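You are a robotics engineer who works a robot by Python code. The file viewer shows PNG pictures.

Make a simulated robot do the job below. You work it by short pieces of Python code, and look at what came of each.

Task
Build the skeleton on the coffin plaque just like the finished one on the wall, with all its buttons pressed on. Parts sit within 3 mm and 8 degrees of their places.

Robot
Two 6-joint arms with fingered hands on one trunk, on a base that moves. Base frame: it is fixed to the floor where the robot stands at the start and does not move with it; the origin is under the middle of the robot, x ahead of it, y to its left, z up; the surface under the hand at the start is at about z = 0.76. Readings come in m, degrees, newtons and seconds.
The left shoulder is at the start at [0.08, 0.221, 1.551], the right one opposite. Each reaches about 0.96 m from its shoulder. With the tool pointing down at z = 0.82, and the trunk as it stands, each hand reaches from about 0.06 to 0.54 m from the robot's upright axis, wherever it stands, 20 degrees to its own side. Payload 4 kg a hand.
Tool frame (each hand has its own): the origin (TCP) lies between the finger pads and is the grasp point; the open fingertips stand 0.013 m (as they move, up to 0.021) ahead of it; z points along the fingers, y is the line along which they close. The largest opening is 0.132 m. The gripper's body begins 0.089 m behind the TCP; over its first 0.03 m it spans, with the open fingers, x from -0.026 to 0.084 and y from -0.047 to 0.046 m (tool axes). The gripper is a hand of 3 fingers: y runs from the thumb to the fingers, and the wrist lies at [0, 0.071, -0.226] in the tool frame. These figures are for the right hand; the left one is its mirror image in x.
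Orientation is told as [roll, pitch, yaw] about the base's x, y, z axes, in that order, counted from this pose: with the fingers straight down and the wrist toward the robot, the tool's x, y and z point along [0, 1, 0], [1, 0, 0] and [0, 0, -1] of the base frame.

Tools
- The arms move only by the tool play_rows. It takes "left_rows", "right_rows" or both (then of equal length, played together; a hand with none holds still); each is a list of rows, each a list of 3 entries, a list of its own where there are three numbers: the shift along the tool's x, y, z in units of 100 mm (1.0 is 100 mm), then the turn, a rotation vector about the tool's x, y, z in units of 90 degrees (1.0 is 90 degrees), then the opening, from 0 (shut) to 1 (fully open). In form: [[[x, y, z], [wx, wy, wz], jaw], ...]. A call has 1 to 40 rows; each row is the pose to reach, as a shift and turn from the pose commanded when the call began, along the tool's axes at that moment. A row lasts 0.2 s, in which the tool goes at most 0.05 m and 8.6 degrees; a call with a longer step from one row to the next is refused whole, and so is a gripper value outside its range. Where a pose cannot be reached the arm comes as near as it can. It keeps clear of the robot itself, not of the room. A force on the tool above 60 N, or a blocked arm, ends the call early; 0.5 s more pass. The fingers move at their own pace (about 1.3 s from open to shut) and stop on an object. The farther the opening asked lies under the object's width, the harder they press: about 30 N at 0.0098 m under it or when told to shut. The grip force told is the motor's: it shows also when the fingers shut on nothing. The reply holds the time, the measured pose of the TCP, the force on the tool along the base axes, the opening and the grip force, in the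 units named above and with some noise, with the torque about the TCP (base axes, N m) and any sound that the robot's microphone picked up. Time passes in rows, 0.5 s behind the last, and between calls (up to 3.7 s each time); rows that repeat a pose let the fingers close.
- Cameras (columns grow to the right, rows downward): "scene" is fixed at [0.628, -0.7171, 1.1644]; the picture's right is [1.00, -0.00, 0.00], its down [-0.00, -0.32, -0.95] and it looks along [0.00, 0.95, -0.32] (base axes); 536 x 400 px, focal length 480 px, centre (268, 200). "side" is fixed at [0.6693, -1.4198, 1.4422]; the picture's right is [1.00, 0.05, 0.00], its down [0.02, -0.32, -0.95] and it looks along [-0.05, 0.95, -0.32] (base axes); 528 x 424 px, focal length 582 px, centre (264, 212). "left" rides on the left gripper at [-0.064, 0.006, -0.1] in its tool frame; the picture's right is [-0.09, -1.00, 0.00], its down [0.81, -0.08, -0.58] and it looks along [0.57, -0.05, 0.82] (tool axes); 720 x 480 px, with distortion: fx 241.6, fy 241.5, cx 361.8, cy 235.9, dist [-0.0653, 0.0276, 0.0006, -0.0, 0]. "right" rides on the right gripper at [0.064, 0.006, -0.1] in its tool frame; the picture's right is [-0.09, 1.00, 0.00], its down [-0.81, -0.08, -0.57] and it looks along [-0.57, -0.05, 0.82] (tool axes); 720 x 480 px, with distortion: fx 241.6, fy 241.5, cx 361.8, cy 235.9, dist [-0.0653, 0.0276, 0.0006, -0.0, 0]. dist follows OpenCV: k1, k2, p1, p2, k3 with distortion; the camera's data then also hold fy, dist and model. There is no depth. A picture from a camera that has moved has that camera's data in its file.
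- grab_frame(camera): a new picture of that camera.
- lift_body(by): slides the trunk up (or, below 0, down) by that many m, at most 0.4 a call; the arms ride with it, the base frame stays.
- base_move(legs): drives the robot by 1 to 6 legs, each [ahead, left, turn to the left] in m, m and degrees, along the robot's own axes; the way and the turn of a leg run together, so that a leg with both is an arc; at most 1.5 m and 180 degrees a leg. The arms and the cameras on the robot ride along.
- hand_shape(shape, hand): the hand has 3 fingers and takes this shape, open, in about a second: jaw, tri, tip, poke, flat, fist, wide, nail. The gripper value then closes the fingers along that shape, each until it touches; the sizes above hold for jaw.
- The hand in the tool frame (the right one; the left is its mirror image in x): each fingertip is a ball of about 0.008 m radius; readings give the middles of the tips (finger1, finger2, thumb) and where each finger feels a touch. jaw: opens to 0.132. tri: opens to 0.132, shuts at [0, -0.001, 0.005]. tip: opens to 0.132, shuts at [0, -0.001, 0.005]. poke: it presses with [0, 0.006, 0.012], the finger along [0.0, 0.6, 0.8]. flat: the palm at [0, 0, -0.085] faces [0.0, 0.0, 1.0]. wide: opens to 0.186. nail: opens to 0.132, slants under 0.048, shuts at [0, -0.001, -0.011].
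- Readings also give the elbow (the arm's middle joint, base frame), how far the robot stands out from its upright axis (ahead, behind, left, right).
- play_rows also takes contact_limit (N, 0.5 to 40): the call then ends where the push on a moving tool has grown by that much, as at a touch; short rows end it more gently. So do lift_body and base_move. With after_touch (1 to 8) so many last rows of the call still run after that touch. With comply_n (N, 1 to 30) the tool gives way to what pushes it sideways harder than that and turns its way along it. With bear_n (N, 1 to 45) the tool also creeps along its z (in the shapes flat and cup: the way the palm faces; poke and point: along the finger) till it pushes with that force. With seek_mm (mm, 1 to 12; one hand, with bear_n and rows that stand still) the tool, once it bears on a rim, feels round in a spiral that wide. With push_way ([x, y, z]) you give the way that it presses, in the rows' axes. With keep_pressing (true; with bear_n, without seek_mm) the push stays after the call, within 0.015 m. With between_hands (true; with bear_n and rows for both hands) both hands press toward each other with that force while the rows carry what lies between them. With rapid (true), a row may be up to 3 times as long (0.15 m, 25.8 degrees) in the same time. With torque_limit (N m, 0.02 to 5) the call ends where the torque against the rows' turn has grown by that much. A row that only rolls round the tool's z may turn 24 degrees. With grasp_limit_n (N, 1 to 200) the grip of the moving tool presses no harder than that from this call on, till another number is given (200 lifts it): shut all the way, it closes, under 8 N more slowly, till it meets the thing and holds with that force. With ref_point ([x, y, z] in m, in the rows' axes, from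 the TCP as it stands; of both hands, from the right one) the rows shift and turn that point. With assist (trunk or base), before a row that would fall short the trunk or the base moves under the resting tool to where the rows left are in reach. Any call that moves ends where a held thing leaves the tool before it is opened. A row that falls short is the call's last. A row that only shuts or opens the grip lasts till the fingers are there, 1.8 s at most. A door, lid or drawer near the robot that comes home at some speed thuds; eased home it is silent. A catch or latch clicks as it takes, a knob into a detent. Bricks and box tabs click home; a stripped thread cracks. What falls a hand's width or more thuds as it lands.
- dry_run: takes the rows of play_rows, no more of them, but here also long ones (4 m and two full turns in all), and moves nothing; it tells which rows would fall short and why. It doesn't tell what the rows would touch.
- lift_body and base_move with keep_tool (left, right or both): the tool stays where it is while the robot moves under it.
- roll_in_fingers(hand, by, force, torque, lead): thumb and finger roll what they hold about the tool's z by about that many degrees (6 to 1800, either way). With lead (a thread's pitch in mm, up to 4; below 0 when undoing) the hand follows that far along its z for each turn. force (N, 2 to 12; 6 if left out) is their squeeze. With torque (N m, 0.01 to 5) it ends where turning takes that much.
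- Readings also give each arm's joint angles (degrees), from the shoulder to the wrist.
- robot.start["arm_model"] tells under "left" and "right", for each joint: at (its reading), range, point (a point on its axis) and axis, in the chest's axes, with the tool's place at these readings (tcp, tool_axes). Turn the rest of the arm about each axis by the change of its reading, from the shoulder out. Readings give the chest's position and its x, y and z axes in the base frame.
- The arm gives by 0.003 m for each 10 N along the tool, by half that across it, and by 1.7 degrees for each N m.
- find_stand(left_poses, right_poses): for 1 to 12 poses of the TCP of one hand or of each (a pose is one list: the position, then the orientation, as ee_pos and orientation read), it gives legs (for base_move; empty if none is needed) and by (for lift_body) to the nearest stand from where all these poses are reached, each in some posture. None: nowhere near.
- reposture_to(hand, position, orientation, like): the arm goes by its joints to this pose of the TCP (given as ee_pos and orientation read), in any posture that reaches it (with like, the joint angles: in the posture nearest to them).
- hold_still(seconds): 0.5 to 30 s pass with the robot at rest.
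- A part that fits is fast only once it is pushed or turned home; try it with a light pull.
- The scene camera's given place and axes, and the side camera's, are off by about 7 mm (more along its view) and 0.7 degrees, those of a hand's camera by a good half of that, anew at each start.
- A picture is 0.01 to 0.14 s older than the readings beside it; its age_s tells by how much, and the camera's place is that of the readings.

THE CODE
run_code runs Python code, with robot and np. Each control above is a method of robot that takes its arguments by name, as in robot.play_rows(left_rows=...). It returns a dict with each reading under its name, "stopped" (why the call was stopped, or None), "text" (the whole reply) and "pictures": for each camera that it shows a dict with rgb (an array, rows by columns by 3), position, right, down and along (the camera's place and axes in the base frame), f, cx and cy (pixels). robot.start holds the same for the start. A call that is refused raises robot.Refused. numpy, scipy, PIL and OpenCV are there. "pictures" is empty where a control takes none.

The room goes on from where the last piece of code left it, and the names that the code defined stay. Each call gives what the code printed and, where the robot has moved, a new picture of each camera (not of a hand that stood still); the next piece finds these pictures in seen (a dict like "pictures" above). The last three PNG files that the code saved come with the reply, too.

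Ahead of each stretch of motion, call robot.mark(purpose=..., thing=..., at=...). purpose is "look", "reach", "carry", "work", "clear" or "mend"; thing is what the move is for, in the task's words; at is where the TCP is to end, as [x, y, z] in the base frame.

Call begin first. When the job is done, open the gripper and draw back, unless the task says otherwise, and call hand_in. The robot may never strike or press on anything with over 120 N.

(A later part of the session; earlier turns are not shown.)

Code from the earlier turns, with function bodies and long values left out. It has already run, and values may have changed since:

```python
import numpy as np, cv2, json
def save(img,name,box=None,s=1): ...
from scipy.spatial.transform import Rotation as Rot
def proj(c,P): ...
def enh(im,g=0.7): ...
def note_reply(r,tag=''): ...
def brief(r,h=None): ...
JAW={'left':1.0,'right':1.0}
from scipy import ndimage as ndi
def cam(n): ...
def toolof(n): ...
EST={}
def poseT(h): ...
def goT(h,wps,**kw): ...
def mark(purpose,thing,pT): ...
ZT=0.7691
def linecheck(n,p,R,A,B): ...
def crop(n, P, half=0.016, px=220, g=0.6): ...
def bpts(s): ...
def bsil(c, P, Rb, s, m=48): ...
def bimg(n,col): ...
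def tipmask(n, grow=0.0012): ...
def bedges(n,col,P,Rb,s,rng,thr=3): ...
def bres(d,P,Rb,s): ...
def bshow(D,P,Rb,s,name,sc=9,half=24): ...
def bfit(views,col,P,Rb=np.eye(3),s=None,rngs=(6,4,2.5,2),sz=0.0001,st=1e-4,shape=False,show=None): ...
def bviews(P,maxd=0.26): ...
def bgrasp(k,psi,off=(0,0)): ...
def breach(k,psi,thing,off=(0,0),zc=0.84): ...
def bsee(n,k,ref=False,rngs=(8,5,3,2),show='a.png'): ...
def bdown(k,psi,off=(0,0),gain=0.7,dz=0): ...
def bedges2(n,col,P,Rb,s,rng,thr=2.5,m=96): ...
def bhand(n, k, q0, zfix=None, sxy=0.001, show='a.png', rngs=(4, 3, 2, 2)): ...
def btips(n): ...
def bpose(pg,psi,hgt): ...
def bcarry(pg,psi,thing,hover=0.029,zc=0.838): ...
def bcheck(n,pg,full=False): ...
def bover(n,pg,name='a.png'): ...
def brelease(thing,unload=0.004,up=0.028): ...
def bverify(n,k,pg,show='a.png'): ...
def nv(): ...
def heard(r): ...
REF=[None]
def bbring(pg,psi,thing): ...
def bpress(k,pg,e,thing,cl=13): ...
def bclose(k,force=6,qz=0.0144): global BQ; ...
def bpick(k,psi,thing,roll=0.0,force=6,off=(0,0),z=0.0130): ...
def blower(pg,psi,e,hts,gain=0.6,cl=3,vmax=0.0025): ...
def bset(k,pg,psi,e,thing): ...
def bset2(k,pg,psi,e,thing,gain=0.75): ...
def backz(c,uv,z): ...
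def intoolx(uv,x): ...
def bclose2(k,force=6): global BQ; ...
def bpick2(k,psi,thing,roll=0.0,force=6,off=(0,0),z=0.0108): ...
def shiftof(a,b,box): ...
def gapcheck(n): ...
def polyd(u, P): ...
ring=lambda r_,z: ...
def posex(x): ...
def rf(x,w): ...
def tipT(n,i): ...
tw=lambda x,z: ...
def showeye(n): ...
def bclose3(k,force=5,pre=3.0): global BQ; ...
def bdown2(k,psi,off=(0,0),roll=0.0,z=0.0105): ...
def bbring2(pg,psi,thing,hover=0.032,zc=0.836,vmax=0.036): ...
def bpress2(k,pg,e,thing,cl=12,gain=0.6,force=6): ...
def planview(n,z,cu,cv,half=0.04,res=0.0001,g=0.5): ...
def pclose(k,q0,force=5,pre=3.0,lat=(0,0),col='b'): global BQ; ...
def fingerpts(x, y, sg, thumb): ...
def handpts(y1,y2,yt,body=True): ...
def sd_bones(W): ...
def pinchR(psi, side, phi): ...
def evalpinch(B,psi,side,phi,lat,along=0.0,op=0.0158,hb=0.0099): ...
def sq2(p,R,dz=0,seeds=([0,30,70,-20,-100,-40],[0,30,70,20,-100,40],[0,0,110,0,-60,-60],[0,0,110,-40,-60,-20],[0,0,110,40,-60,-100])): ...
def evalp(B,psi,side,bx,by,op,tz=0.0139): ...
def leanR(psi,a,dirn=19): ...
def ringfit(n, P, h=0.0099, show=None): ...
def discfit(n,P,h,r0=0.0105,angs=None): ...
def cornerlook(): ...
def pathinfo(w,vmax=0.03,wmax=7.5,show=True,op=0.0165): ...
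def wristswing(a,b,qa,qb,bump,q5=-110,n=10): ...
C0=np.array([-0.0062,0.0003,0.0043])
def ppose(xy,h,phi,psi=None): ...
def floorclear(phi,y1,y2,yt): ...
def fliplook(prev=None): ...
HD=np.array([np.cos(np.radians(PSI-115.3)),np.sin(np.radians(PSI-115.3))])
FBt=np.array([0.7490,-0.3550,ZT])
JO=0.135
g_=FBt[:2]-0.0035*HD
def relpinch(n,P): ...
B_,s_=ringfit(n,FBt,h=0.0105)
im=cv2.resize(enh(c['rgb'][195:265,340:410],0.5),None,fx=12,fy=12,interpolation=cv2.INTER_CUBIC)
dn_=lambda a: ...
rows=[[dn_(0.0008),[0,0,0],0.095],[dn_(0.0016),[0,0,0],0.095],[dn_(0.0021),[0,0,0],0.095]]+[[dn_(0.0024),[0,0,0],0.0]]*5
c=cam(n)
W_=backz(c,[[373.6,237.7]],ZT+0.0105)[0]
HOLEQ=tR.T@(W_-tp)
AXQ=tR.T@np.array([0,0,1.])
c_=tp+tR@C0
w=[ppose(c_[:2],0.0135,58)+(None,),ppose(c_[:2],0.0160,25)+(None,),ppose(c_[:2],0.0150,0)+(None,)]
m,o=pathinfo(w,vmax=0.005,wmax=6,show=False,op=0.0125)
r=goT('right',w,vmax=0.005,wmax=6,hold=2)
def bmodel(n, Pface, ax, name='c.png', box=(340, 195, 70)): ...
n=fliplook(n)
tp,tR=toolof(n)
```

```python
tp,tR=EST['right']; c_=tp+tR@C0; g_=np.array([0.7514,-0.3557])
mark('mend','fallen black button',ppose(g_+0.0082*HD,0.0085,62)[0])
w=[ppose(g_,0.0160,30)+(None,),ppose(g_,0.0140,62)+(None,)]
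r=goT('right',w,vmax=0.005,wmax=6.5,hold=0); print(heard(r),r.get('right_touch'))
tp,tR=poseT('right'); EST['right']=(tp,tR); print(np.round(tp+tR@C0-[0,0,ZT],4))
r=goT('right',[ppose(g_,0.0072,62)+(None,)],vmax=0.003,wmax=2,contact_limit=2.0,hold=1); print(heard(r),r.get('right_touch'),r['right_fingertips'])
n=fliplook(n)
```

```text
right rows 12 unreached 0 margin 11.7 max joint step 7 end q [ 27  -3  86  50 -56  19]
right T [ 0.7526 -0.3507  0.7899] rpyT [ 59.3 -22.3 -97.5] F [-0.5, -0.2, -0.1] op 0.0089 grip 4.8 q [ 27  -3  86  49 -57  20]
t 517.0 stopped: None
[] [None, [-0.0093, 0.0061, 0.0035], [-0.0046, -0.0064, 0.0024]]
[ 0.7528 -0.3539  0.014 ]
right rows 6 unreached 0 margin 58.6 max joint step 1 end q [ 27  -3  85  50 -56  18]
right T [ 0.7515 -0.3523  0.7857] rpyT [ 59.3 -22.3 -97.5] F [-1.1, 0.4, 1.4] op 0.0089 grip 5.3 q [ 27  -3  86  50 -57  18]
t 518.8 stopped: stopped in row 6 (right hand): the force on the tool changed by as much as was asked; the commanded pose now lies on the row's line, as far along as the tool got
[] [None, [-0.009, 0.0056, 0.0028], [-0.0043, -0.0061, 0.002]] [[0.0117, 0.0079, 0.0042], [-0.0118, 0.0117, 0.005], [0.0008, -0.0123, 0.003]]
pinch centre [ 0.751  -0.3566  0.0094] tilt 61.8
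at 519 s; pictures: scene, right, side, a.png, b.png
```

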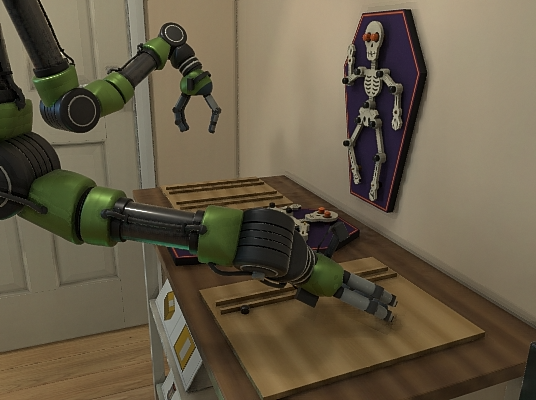

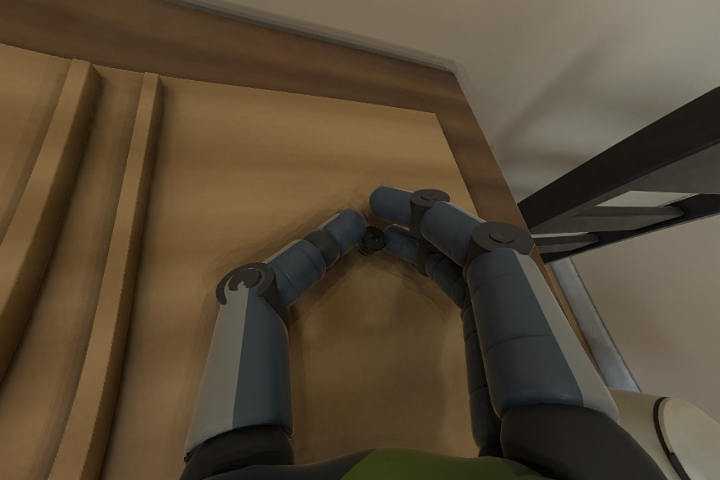

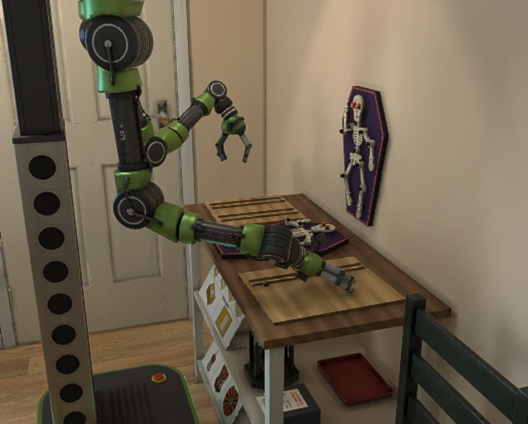

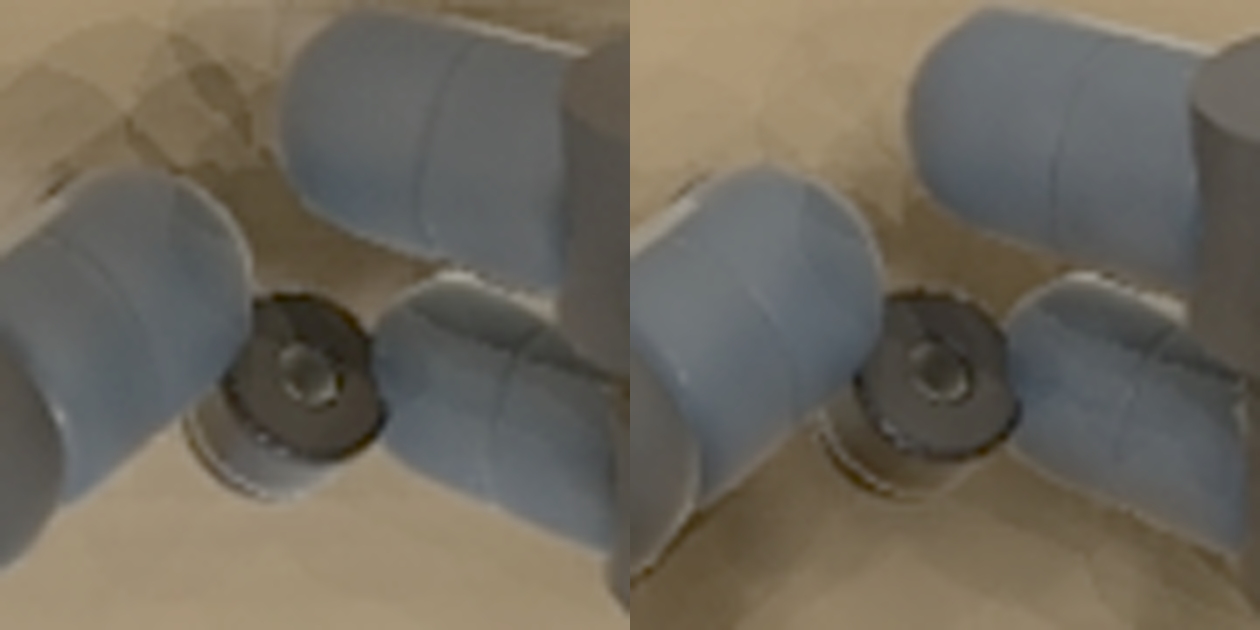

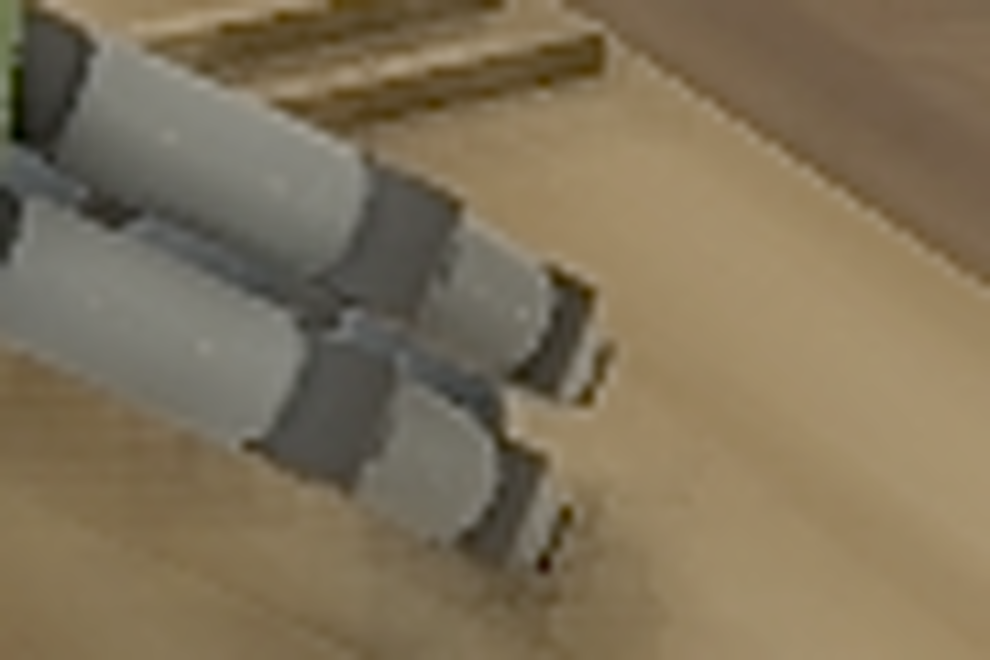

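```python
tp,tR=EST['right']; mv_=lambda s,u_:(tR.T@np.array([s*HD[0],s*HD[1],u_])*10).tolist()
rows=[[mv_(0,0.0004),[0,0,0],0.115],[mv_(0,0.0013),[0,0,0],0.115],[mv_(0.001,0.0017),[0,0,0],0.115],[mv_(0.0045,0.0017),[0,0,0],0.115]]+[[mv_(0.0080,0.0017),[0,0,0],0.115]]*3
r=note_reply(robot.play_rows(right_rows=rows)); JAW['right']=0.115; brief(r,'right'); print(heard(r),r.get('right_touch'),r.get('right_mean force'),r['right_fingertips'])
n=fliplook(n)
def facefit(n,P0,ax,rng=2.5,show='c.png',vertical=True):
    # fit the outer ring of the face with the hole by its dark outline
    c=cam(n); G_=ndi.gaussian_filter(c['rgb'].astype(np.float32).mean(-1),0.5); Rb=Rot.align_vectors([-ax],[[0,0,1.]])[0].as_matrix(); M=tipmask(n)
    def sc(x):
        uv=proj(c,P0+np.r_[x,0]+ring(0.0064,0)@Rb.T); ui=np.round(uv).astype(int); ok=M[ui[:,1],ui[:,0]]==0
        f=lambda r_:ndi.map_coordinates(G_,proj(c,P0+np.r_[x,0]+ring(r_,0)@Rb.T)[:,::-1].T,order=1)
        return np.sum(np.clip(0.5*(f(0.0052)+f(0.0076))-f(0.0064),-2,8)[ok])/120
    g=np.arange(-0.005,0.0051,0.00025); S_=np.array([[sc((a,b_)) for b_ in g] for a in g]); i,j=np.unravel_index(S_.argmax(),S_.shape); P=P0+[g[i],g[j],0]
    if show: bmodel(n,P,ax,show)
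    return P
W_=facefit(n,np.array([0.7470,-0.3555,ZT+0.0105]),np.array([0,0,1.])); relpinch(n,W_)
```

```text
right T [ 0.7418 -0.3482  0.7861] rpyT [ 59.3 -22.3 -97.5] F [0.0, -0.5, 1.7] op 0.0133 grip 0.2 q [ 27  -5  87  50 -57  18]
t 521.2 stopped: None
[] [None, None, [-0.0048, -0.0149, 0.0149]] [-0.26, 0.02, 1.32] [[0.0124, 0.0101, 0.0039], [-0.012, 0.0139, 0.0047], [0.0002, -0.0134, 0.003]]
pinch centre [ 0.7416 -0.3524  0.0099] tilt 61.8
button [ 0.7452 -0.3545  0.7796] toward the hand -4.1, across -0.7
at 521 s; pictures: scene, right, side, a.png, b.png, c.png
```

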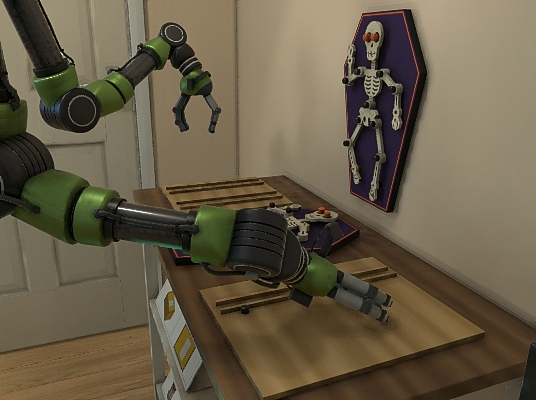

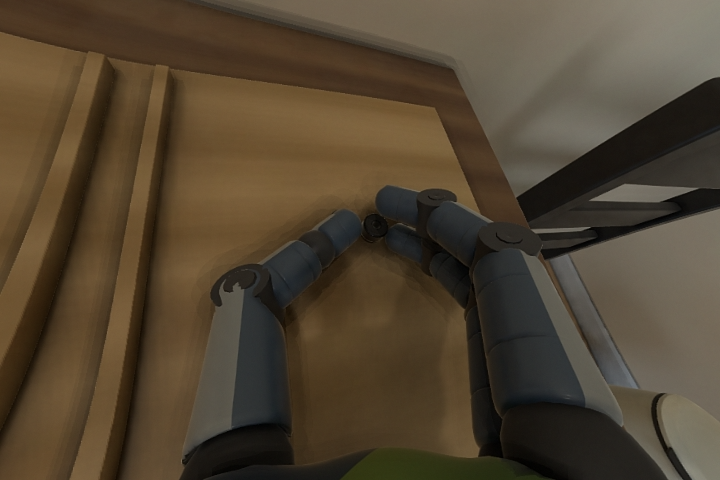

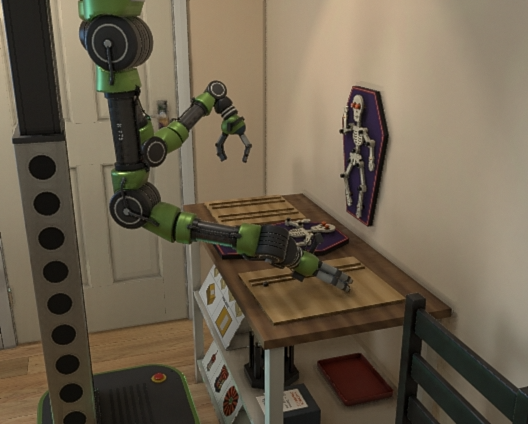

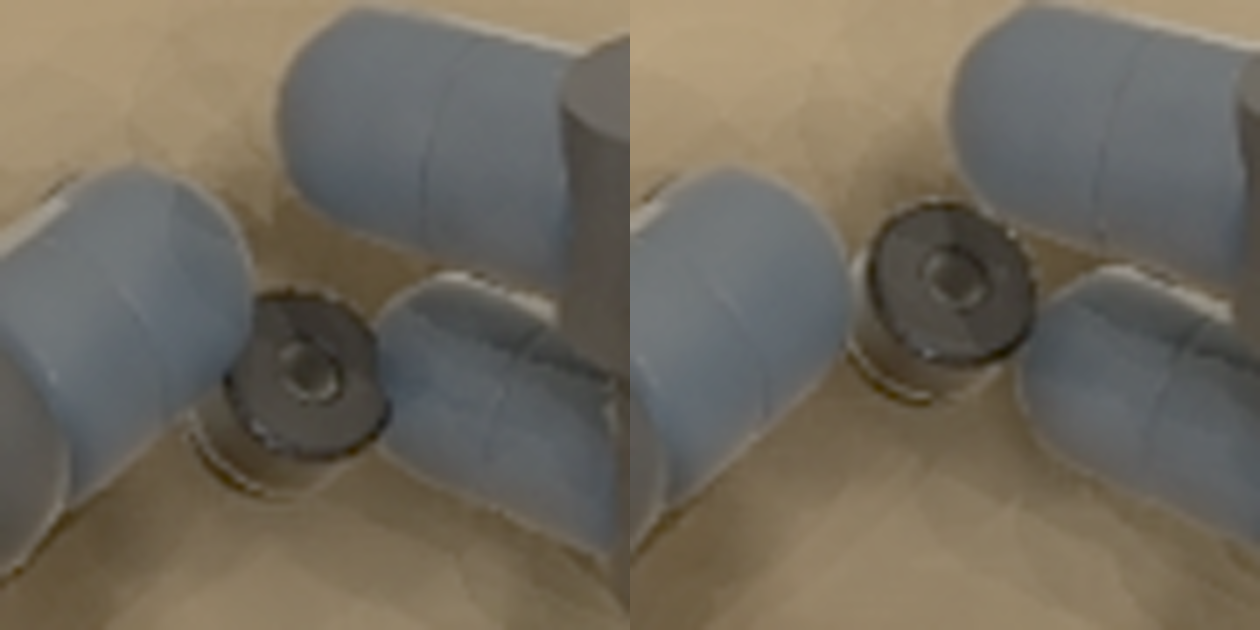

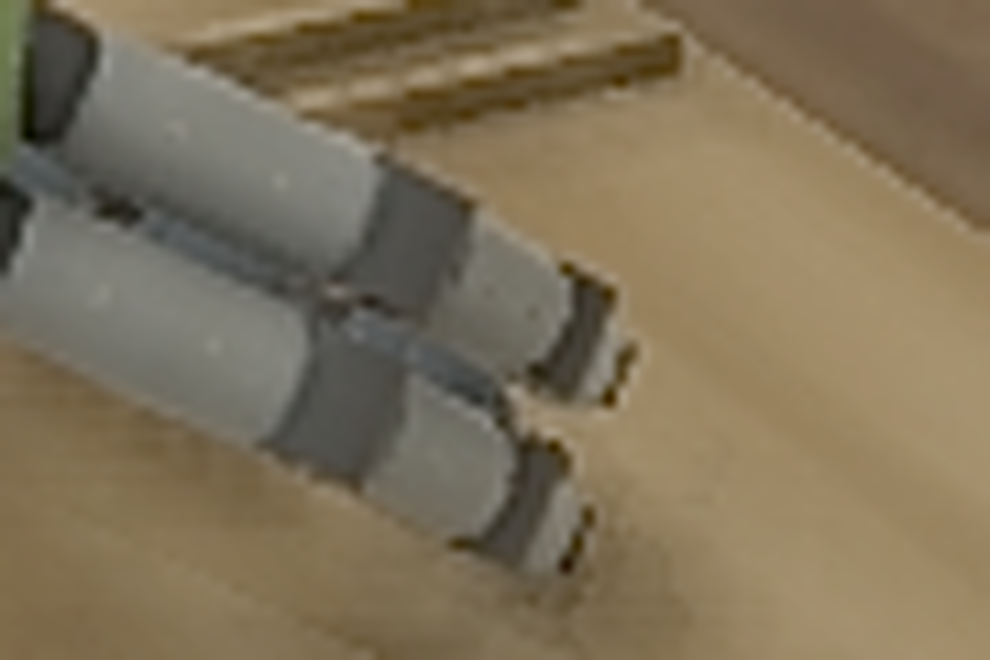

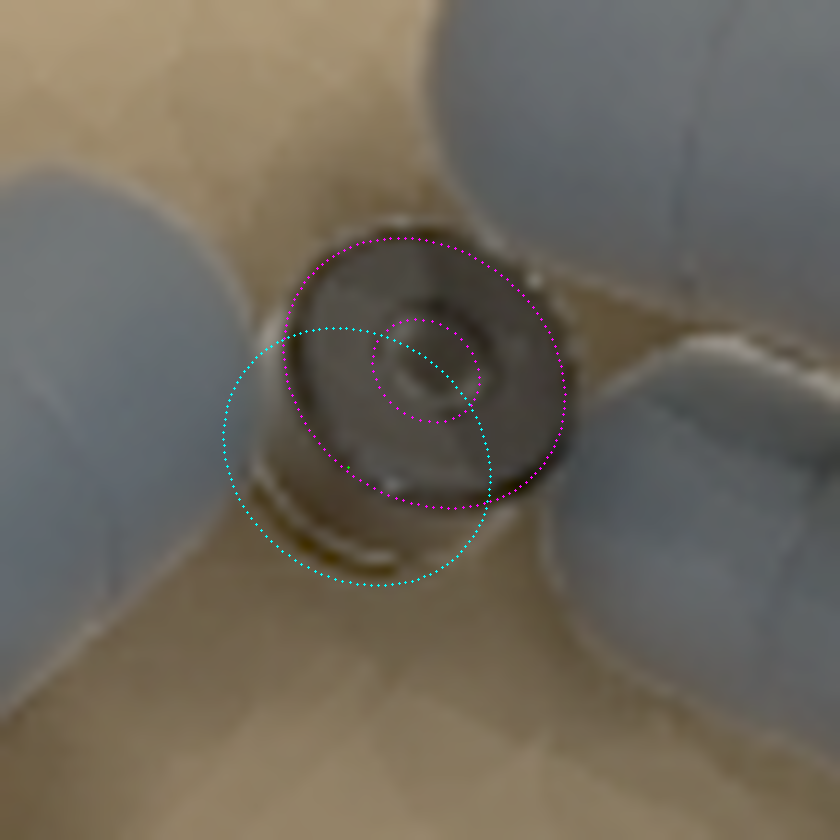

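```python
tp,tR=EST['right']
rows=[[mv_(-0.0005,-0.0005),[0,0,0],0.085],[mv_(-0.0010,-0.0010),[0,0,0],0.085]]+[[mv_(-0.0010,-0.0013),[0,0,0],0.0]]*5
r=note_reply(robot.play_rows(right_rows=rows,grasp_limit_n=5)); JAW['right']=0.0; brief(r,'right'); print(heard(r),r.get('right_touch'),r.get('right_mean force'),r['right_fingertips'])
n=fliplook(n); REF[0]=n
W_=facefit(n,W_,np.array([0,0,1.])); relpinch(n,W_)
```

```text
right T [ 0.743  -0.3488  0.7859] rpyT [ 59.3 -22.4 -97.5] F [-0.1, 0.1, 2.5] op 0.0024 grip 3.4 q [ 27  -4  87  50 -57  18]
t 522.9 stopped: None
[] [None, [-0.0107, 0.0091, 0.0119], [-0.0017, -0.0025, 0.0064]] [-0.16, -0.03, 1.93] [[0.0114, 0.0044, 0.0036], [-0.012, 0.0101, 0.006], [0.0003, -0.0086, 0.0035]]
pinch centre [ 0.7427 -0.3529  0.0092] tilt 61.8
button [ 0.7405 -0.3585  0.7796] toward the hand 0.2, across -6.0
at 523 s; pictures: scene, right, side, a.png, b.png, c.png
```

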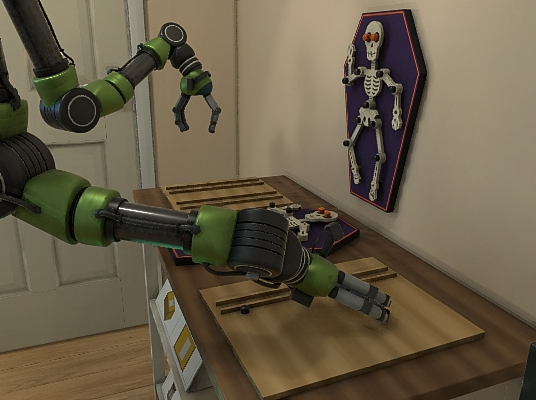

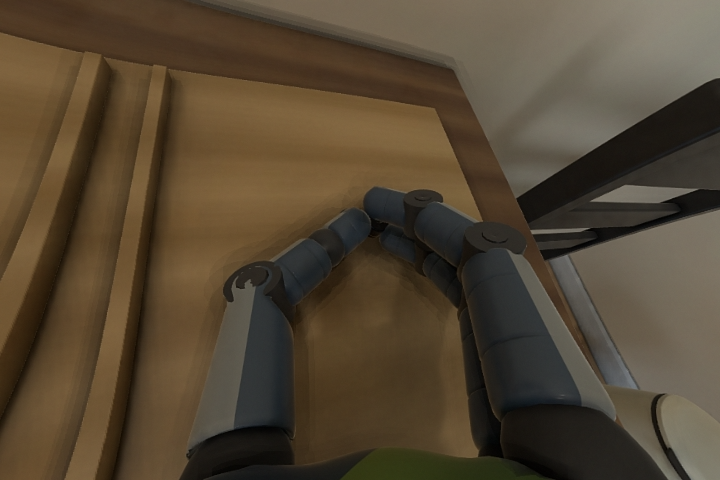

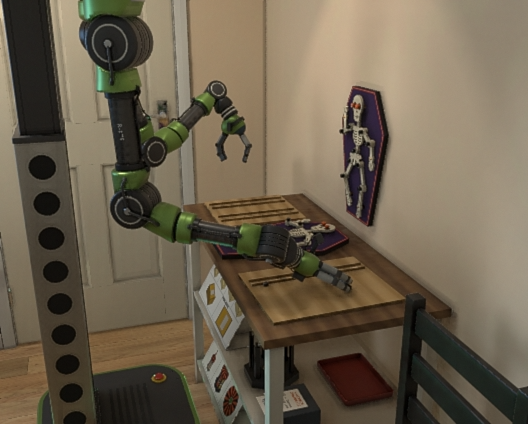

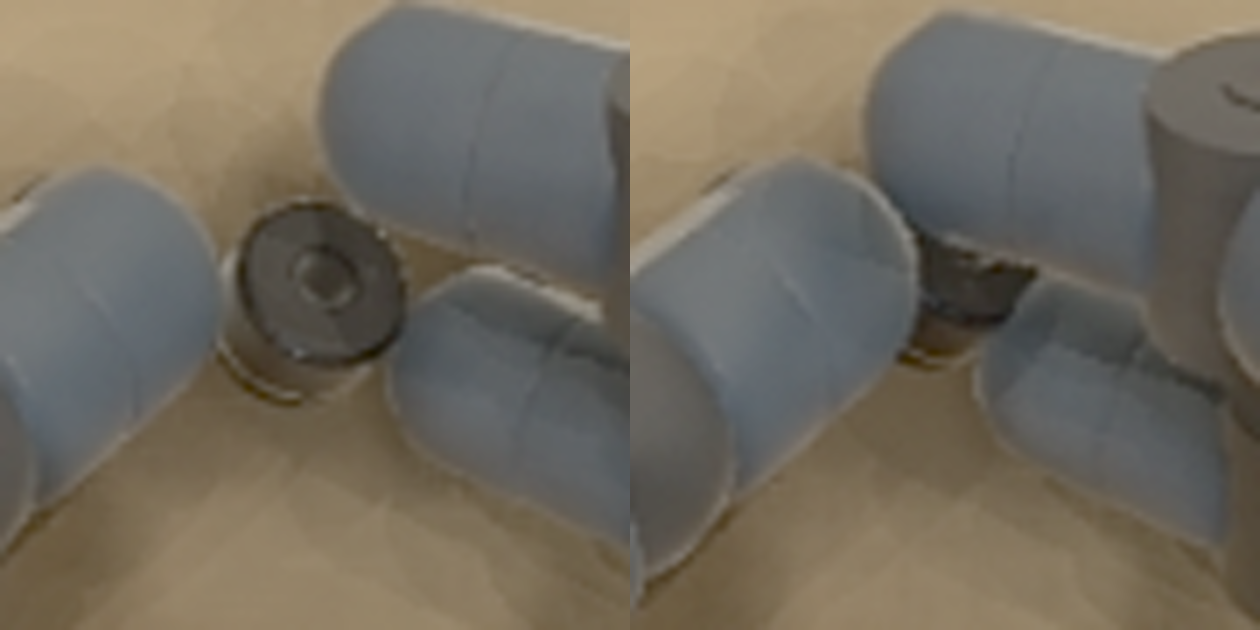

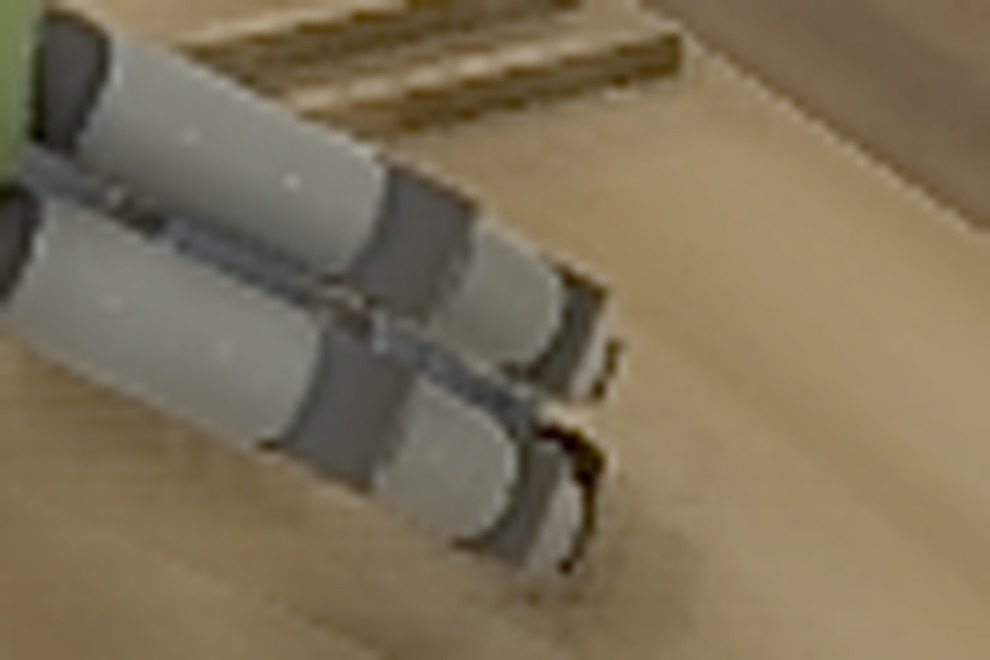

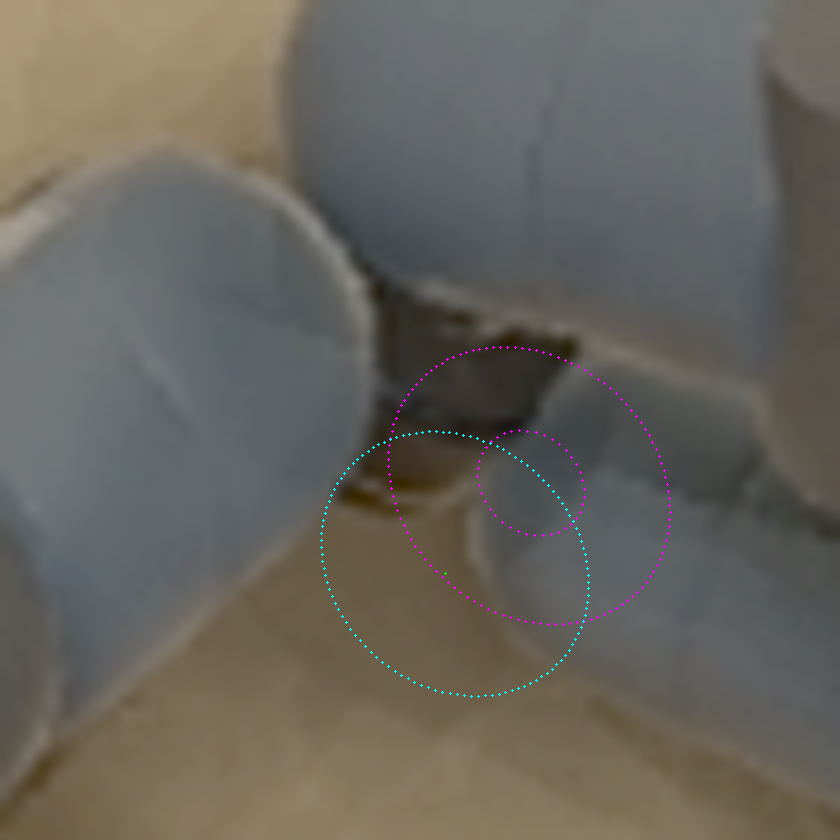

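```python
tp,tR=EST['right']
rows=[[mv_(0,0.0006),[0,0,0],0.125],[mv_(0,0.0016),[0,0,0],0.125],[mv_(0,0.0022),[0,0,0],0.125],[mv_(-0.0025,0.0020),[0,0,0],0.125]]+[[mv_(-0.0045,0.0018),[0,0,0],0.125]]*3
r=note_reply(robot.play_rows(right_rows=rows)); JAW['right']=0.125; brief(r,'right'); print(heard(r),r.get('right_touch'),r.get('right_mean force'),r['right_fingertips'])
n=fliplook(n)
W_=facefit(n,np.array([0.7490,-0.3560,ZT+0.0105]),np.array([0,0,1.])); relpinch(n,W_)
```

```text
right T [ 0.7488 -0.352   0.7888] rpyT [ 59.4 -22.2 -97.5] F [-0.6, 0.2, 4.0] op 0.018 grip 0.0 q [ 27  -4  86  50 -57  18]
t 525.5 stopped: None
[] [None, None, [-0.0051, -0.0205, 0.0147]] [-1.24, 0.33, 4.31] [[0.0119, 0.0162, 0.0056], [-0.0119, 0.0162, 0.0051], [-0.0003, -0.0193, 0.0037]]
pinch centre [ 0.7484 -0.3563  0.0129] tilt 62.0
button [ 0.7505 -0.3572  0.7796] toward the hand -2.3, across -0.2
at 526 s; pictures: scene, right, side, a.png, b.png, c.png
```

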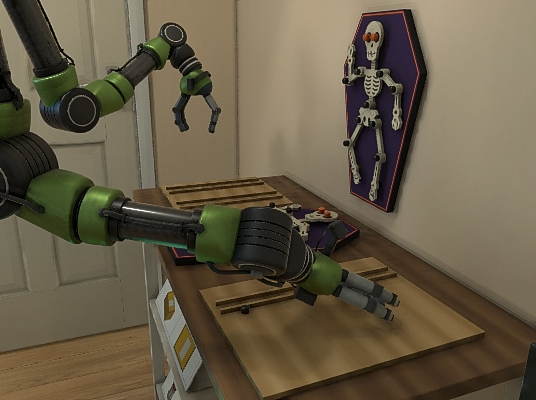

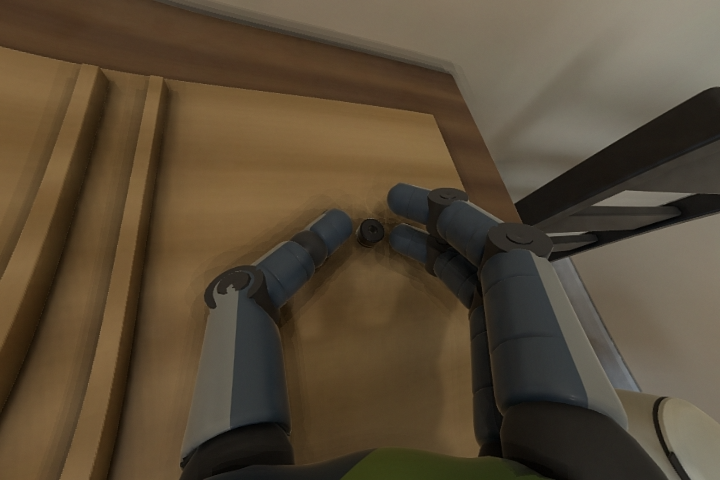

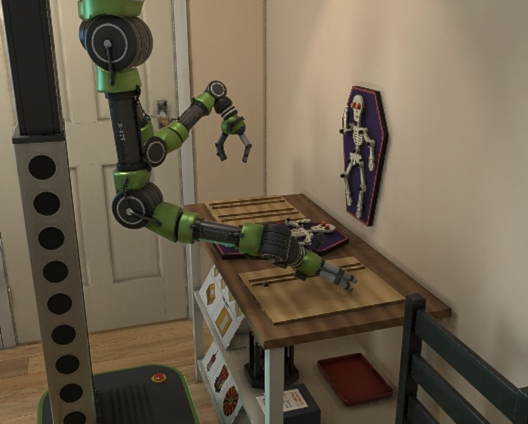

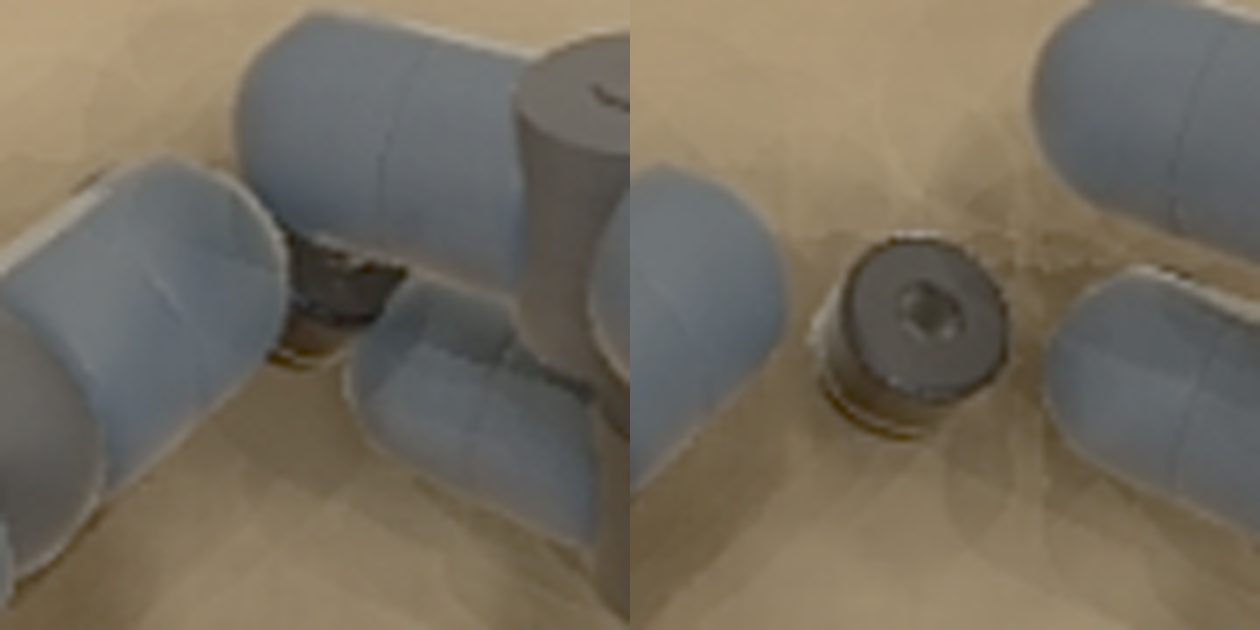

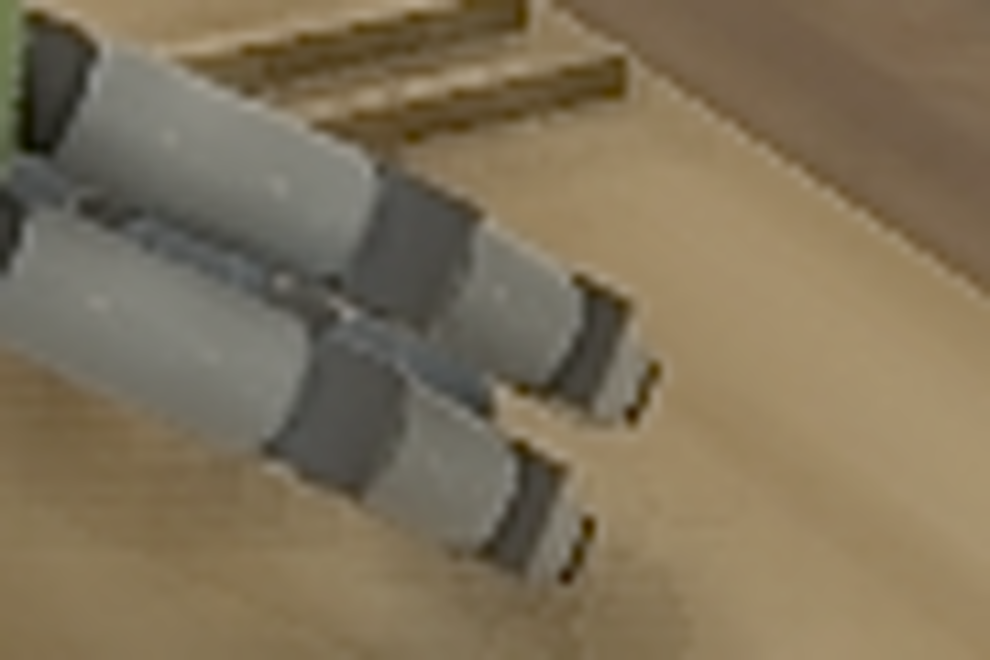

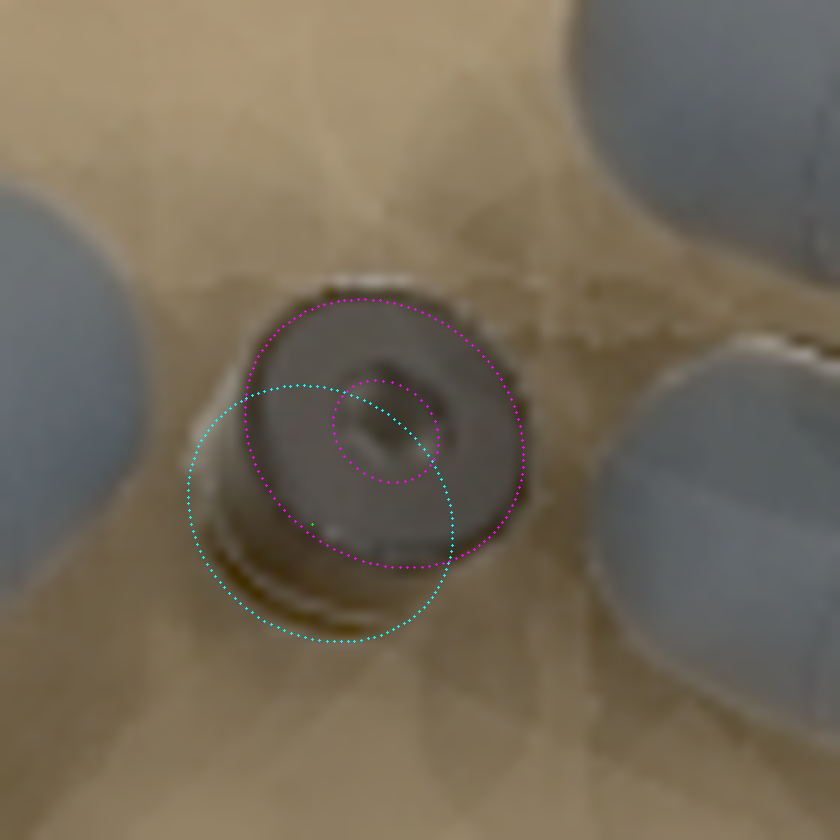

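```python
tp,tR=EST['right']
rows=[[mv_(0,-0.0006),[0,0,0],0.09],[mv_(0,-0.0014),[0,0,0],0.09],[mv_(0,-0.0021),[0,0,0],0.09]]+[[mv_(0,-0.0026),[0,0,0],0.0]]*5
r=note_reply(robot.play_rows(right_rows=rows,grasp_limit_n=5)); JAW['right']=0.0; brief(r,'right'); print(heard(r),r.get('right_touch'),r.get('right_mean force'),r['right_fingertips'])
n=fliplook(n); REF[0]=n
```

```text
right T [ 0.7473 -0.3514  0.7855] rpyT [ 59.1 -22.3 -97.5] F [-1.4, 0.4, 2.4] op 0.0036 grip 4.8 q [ 27  -4  86  50 -57  18]
t 528.7 stopped: None
[] [None, [-0.0098, 0.0079, 0.009], [-0.0028, -0.0052, 0.0055]] [-0.31, 0.25, 2.2] [[0.012, 0.0059, 0.0045], [-0.0122, 0.0115, 0.0054], [-0.0005, -0.0116, 0.0048]]
pinch centre [ 0.7474 -0.3556  0.009 ] tilt 61.8
at 529 s; pictures: scene, right, side, a.png, b.png
```

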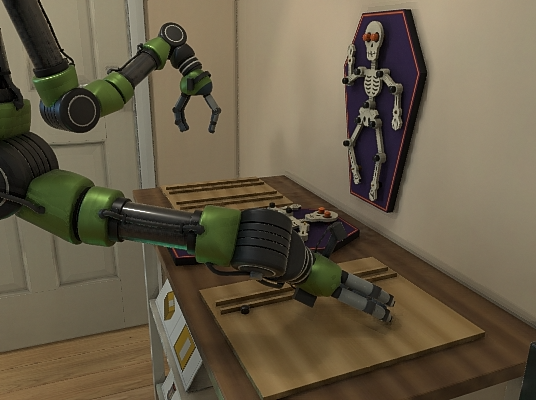

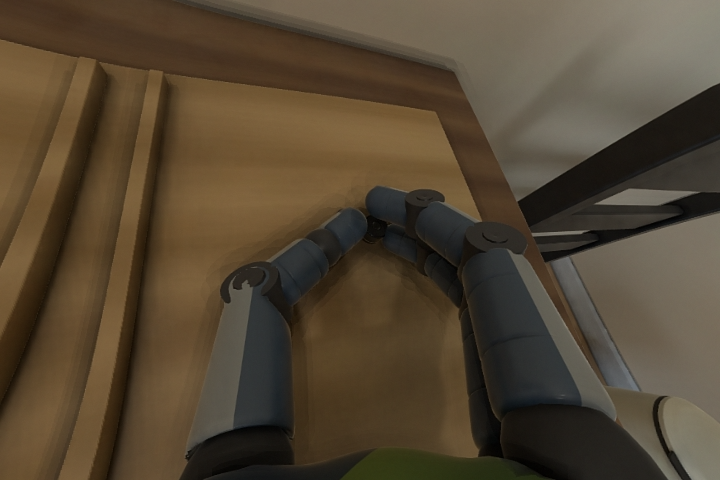

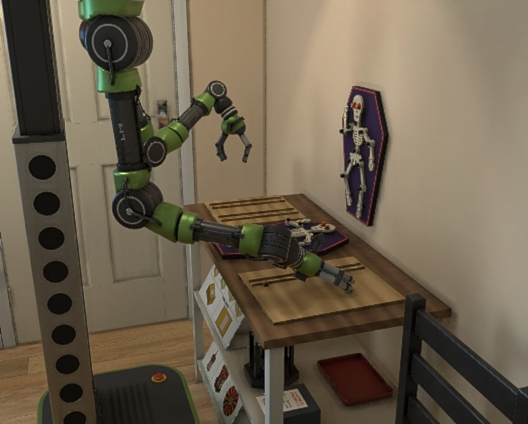

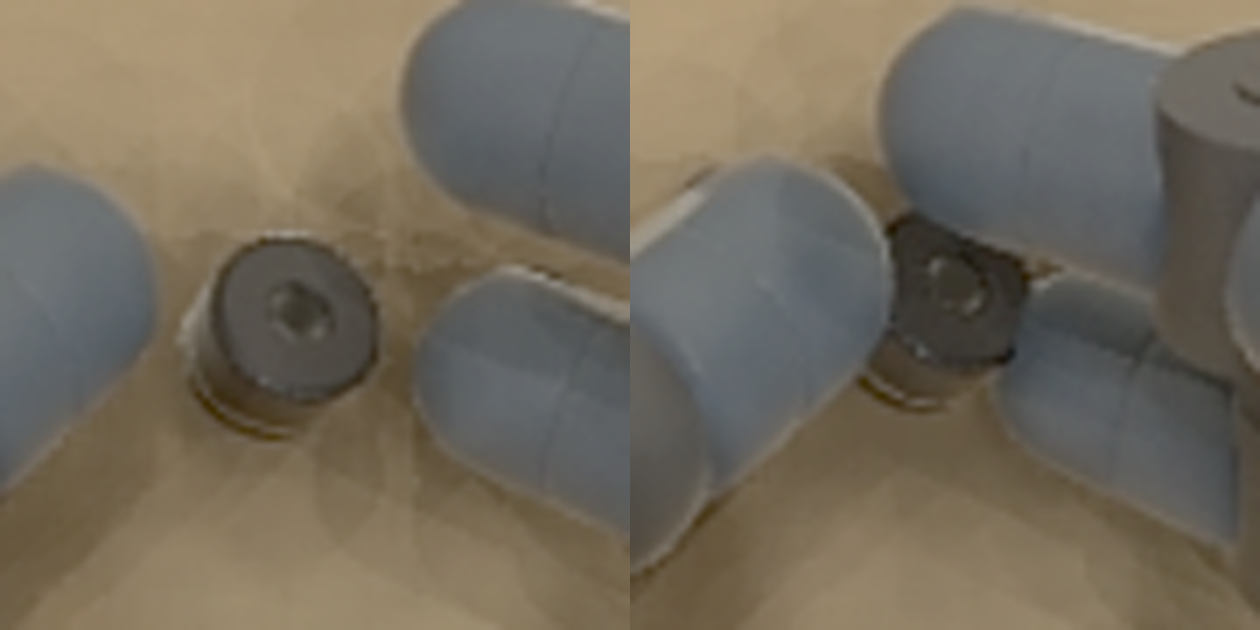

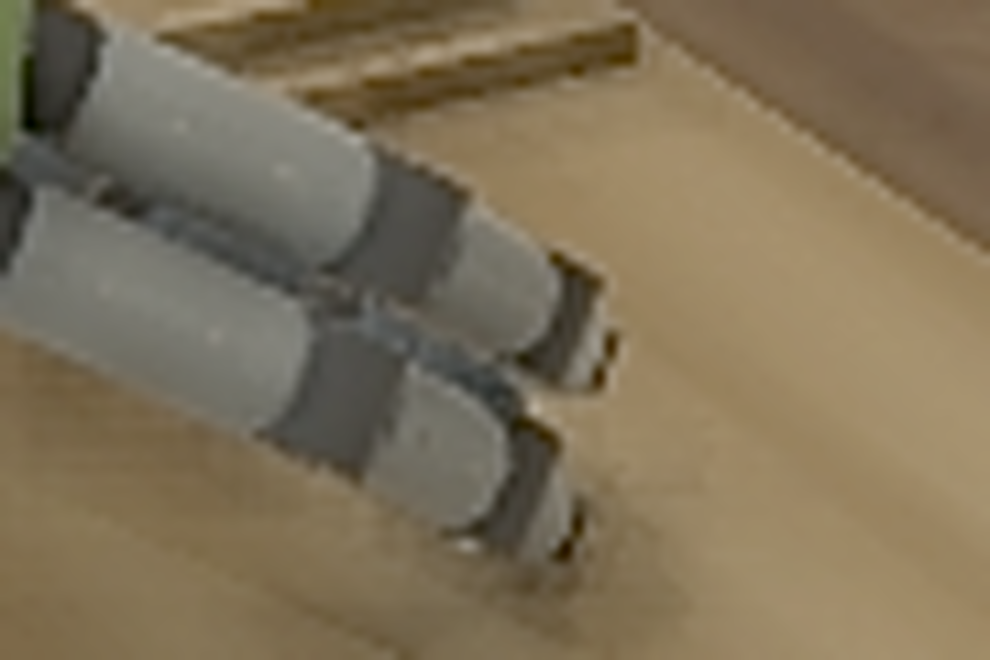

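```python
c=cam(n); W_=backz(c,[[374.6,225.3]],ZT+0.0105)[0]; relpinch(n,W_); tp,tR=toolof(n); HOLEQ=tR.T@(W_-tp); AXQ=tR.T@np.array([0,0,1.]); c_=tp+tR@C0
w=[ppose(c_[:2],0.0135,58)+(None,),ppose(c_[:2],0.0165,25)+(None,),ppose(c_[:2],0.0160,0)+(None,)]
r=goT('right',w,vmax=0.005,wmax=6,hold=1); print(heard(r),r.get('right_touch'),r['right_fingertips'])
n=fliplook(n); tp,tR=toolof(n); bmodel(n,tp+tR@HOLEQ,tR@AXQ)
held=r['right_opening']>0.002 and not r['stopped']
if held:
    c_=tp+tR@C0
    w=[ppose(c_[:2]-0.003*HD,0.0135,0)+(None,),ppose(c_[:2]-0.013*HD,0.0075,0)+(None,)]
    r=goT('right',w,vmax=0.003,wmax=1.5,contact_limit=3,hold=1); print(heard(r),r.get('right_touch'),r['right_fingertips'])
    n=fliplook(n); tp,tR=toolof(n); bmodel(n,tp+tR@HOLEQ,tR@AXQ)
```

```text
button [ 0.7507 -0.3571  0.7796] toward the hand -3.6, across -0.2
right rows 14 unreached 0 margin 10.7 max joint step 7 end q [  24   32   53   35 -104   64]
right T [ 0.7538 -0.3542  0.7886] rpyT [  0.    0.  -84.8] F [-0.3, -0.1, -0.4] op 0.0053 grip 2.1 q [  25   32   54   36 -105   64]
t 531.9 stopped: None
[] [None, [-0.0081, 0.0074, 0.0062], [-0.0028, -0.0055, 0.0051]] [[0.012, 0.0059, 0.0045], [-0.0122, 0.0115, 0.0054], [-0.0004, -0.0123, 0.0044]]
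code246:4: RuntimeWarning: invalid value encountered in arccos
  n=nv(); look('right',n,6); VW[n]['out']=True; EST['right']=toolof(n); tp,tR=EST['right']; print('pinch centre',np.round(tp+tR@C0-[0,0,ZT],4),'tilt %.1f'%np.degrees(np.arccos(-tR[2,2])))
pinch centre [ 0.7473 -0.3558  0.0151] tilt nan
right rows 9 unreached 0 margin 10.9 max joint step 2 end q [  24   36   45   35 -101   61]
right T [ 0.762  -0.3581  0.7842] rpyT [  0.    0.  -84.8] F [0.3, -0.3, 1.9] op 0.0055 grip 3.2 q [  25   34   49   35 -103   62]
t 533.9 stopped: stopped in row 7 (right hand): the force on the tool changed by as much as was asked; the commanded pose now lies on the row's line, as far along as the tool got
[] [None, [-0.0087, 0.0062, 0.006], [-0.0031, -0.0063, 0.0046]] [[0.012, 0.0059, 0.0045], [-0.012, 0.0114, 0.0046], [-0.0004, -0.0123, 0.0044]]
pinch centre [ 0.7557 -0.3588  0.0104] tilt nan
at 534 s; pictures: scene, right, side, a.png, b.png, c.png
```

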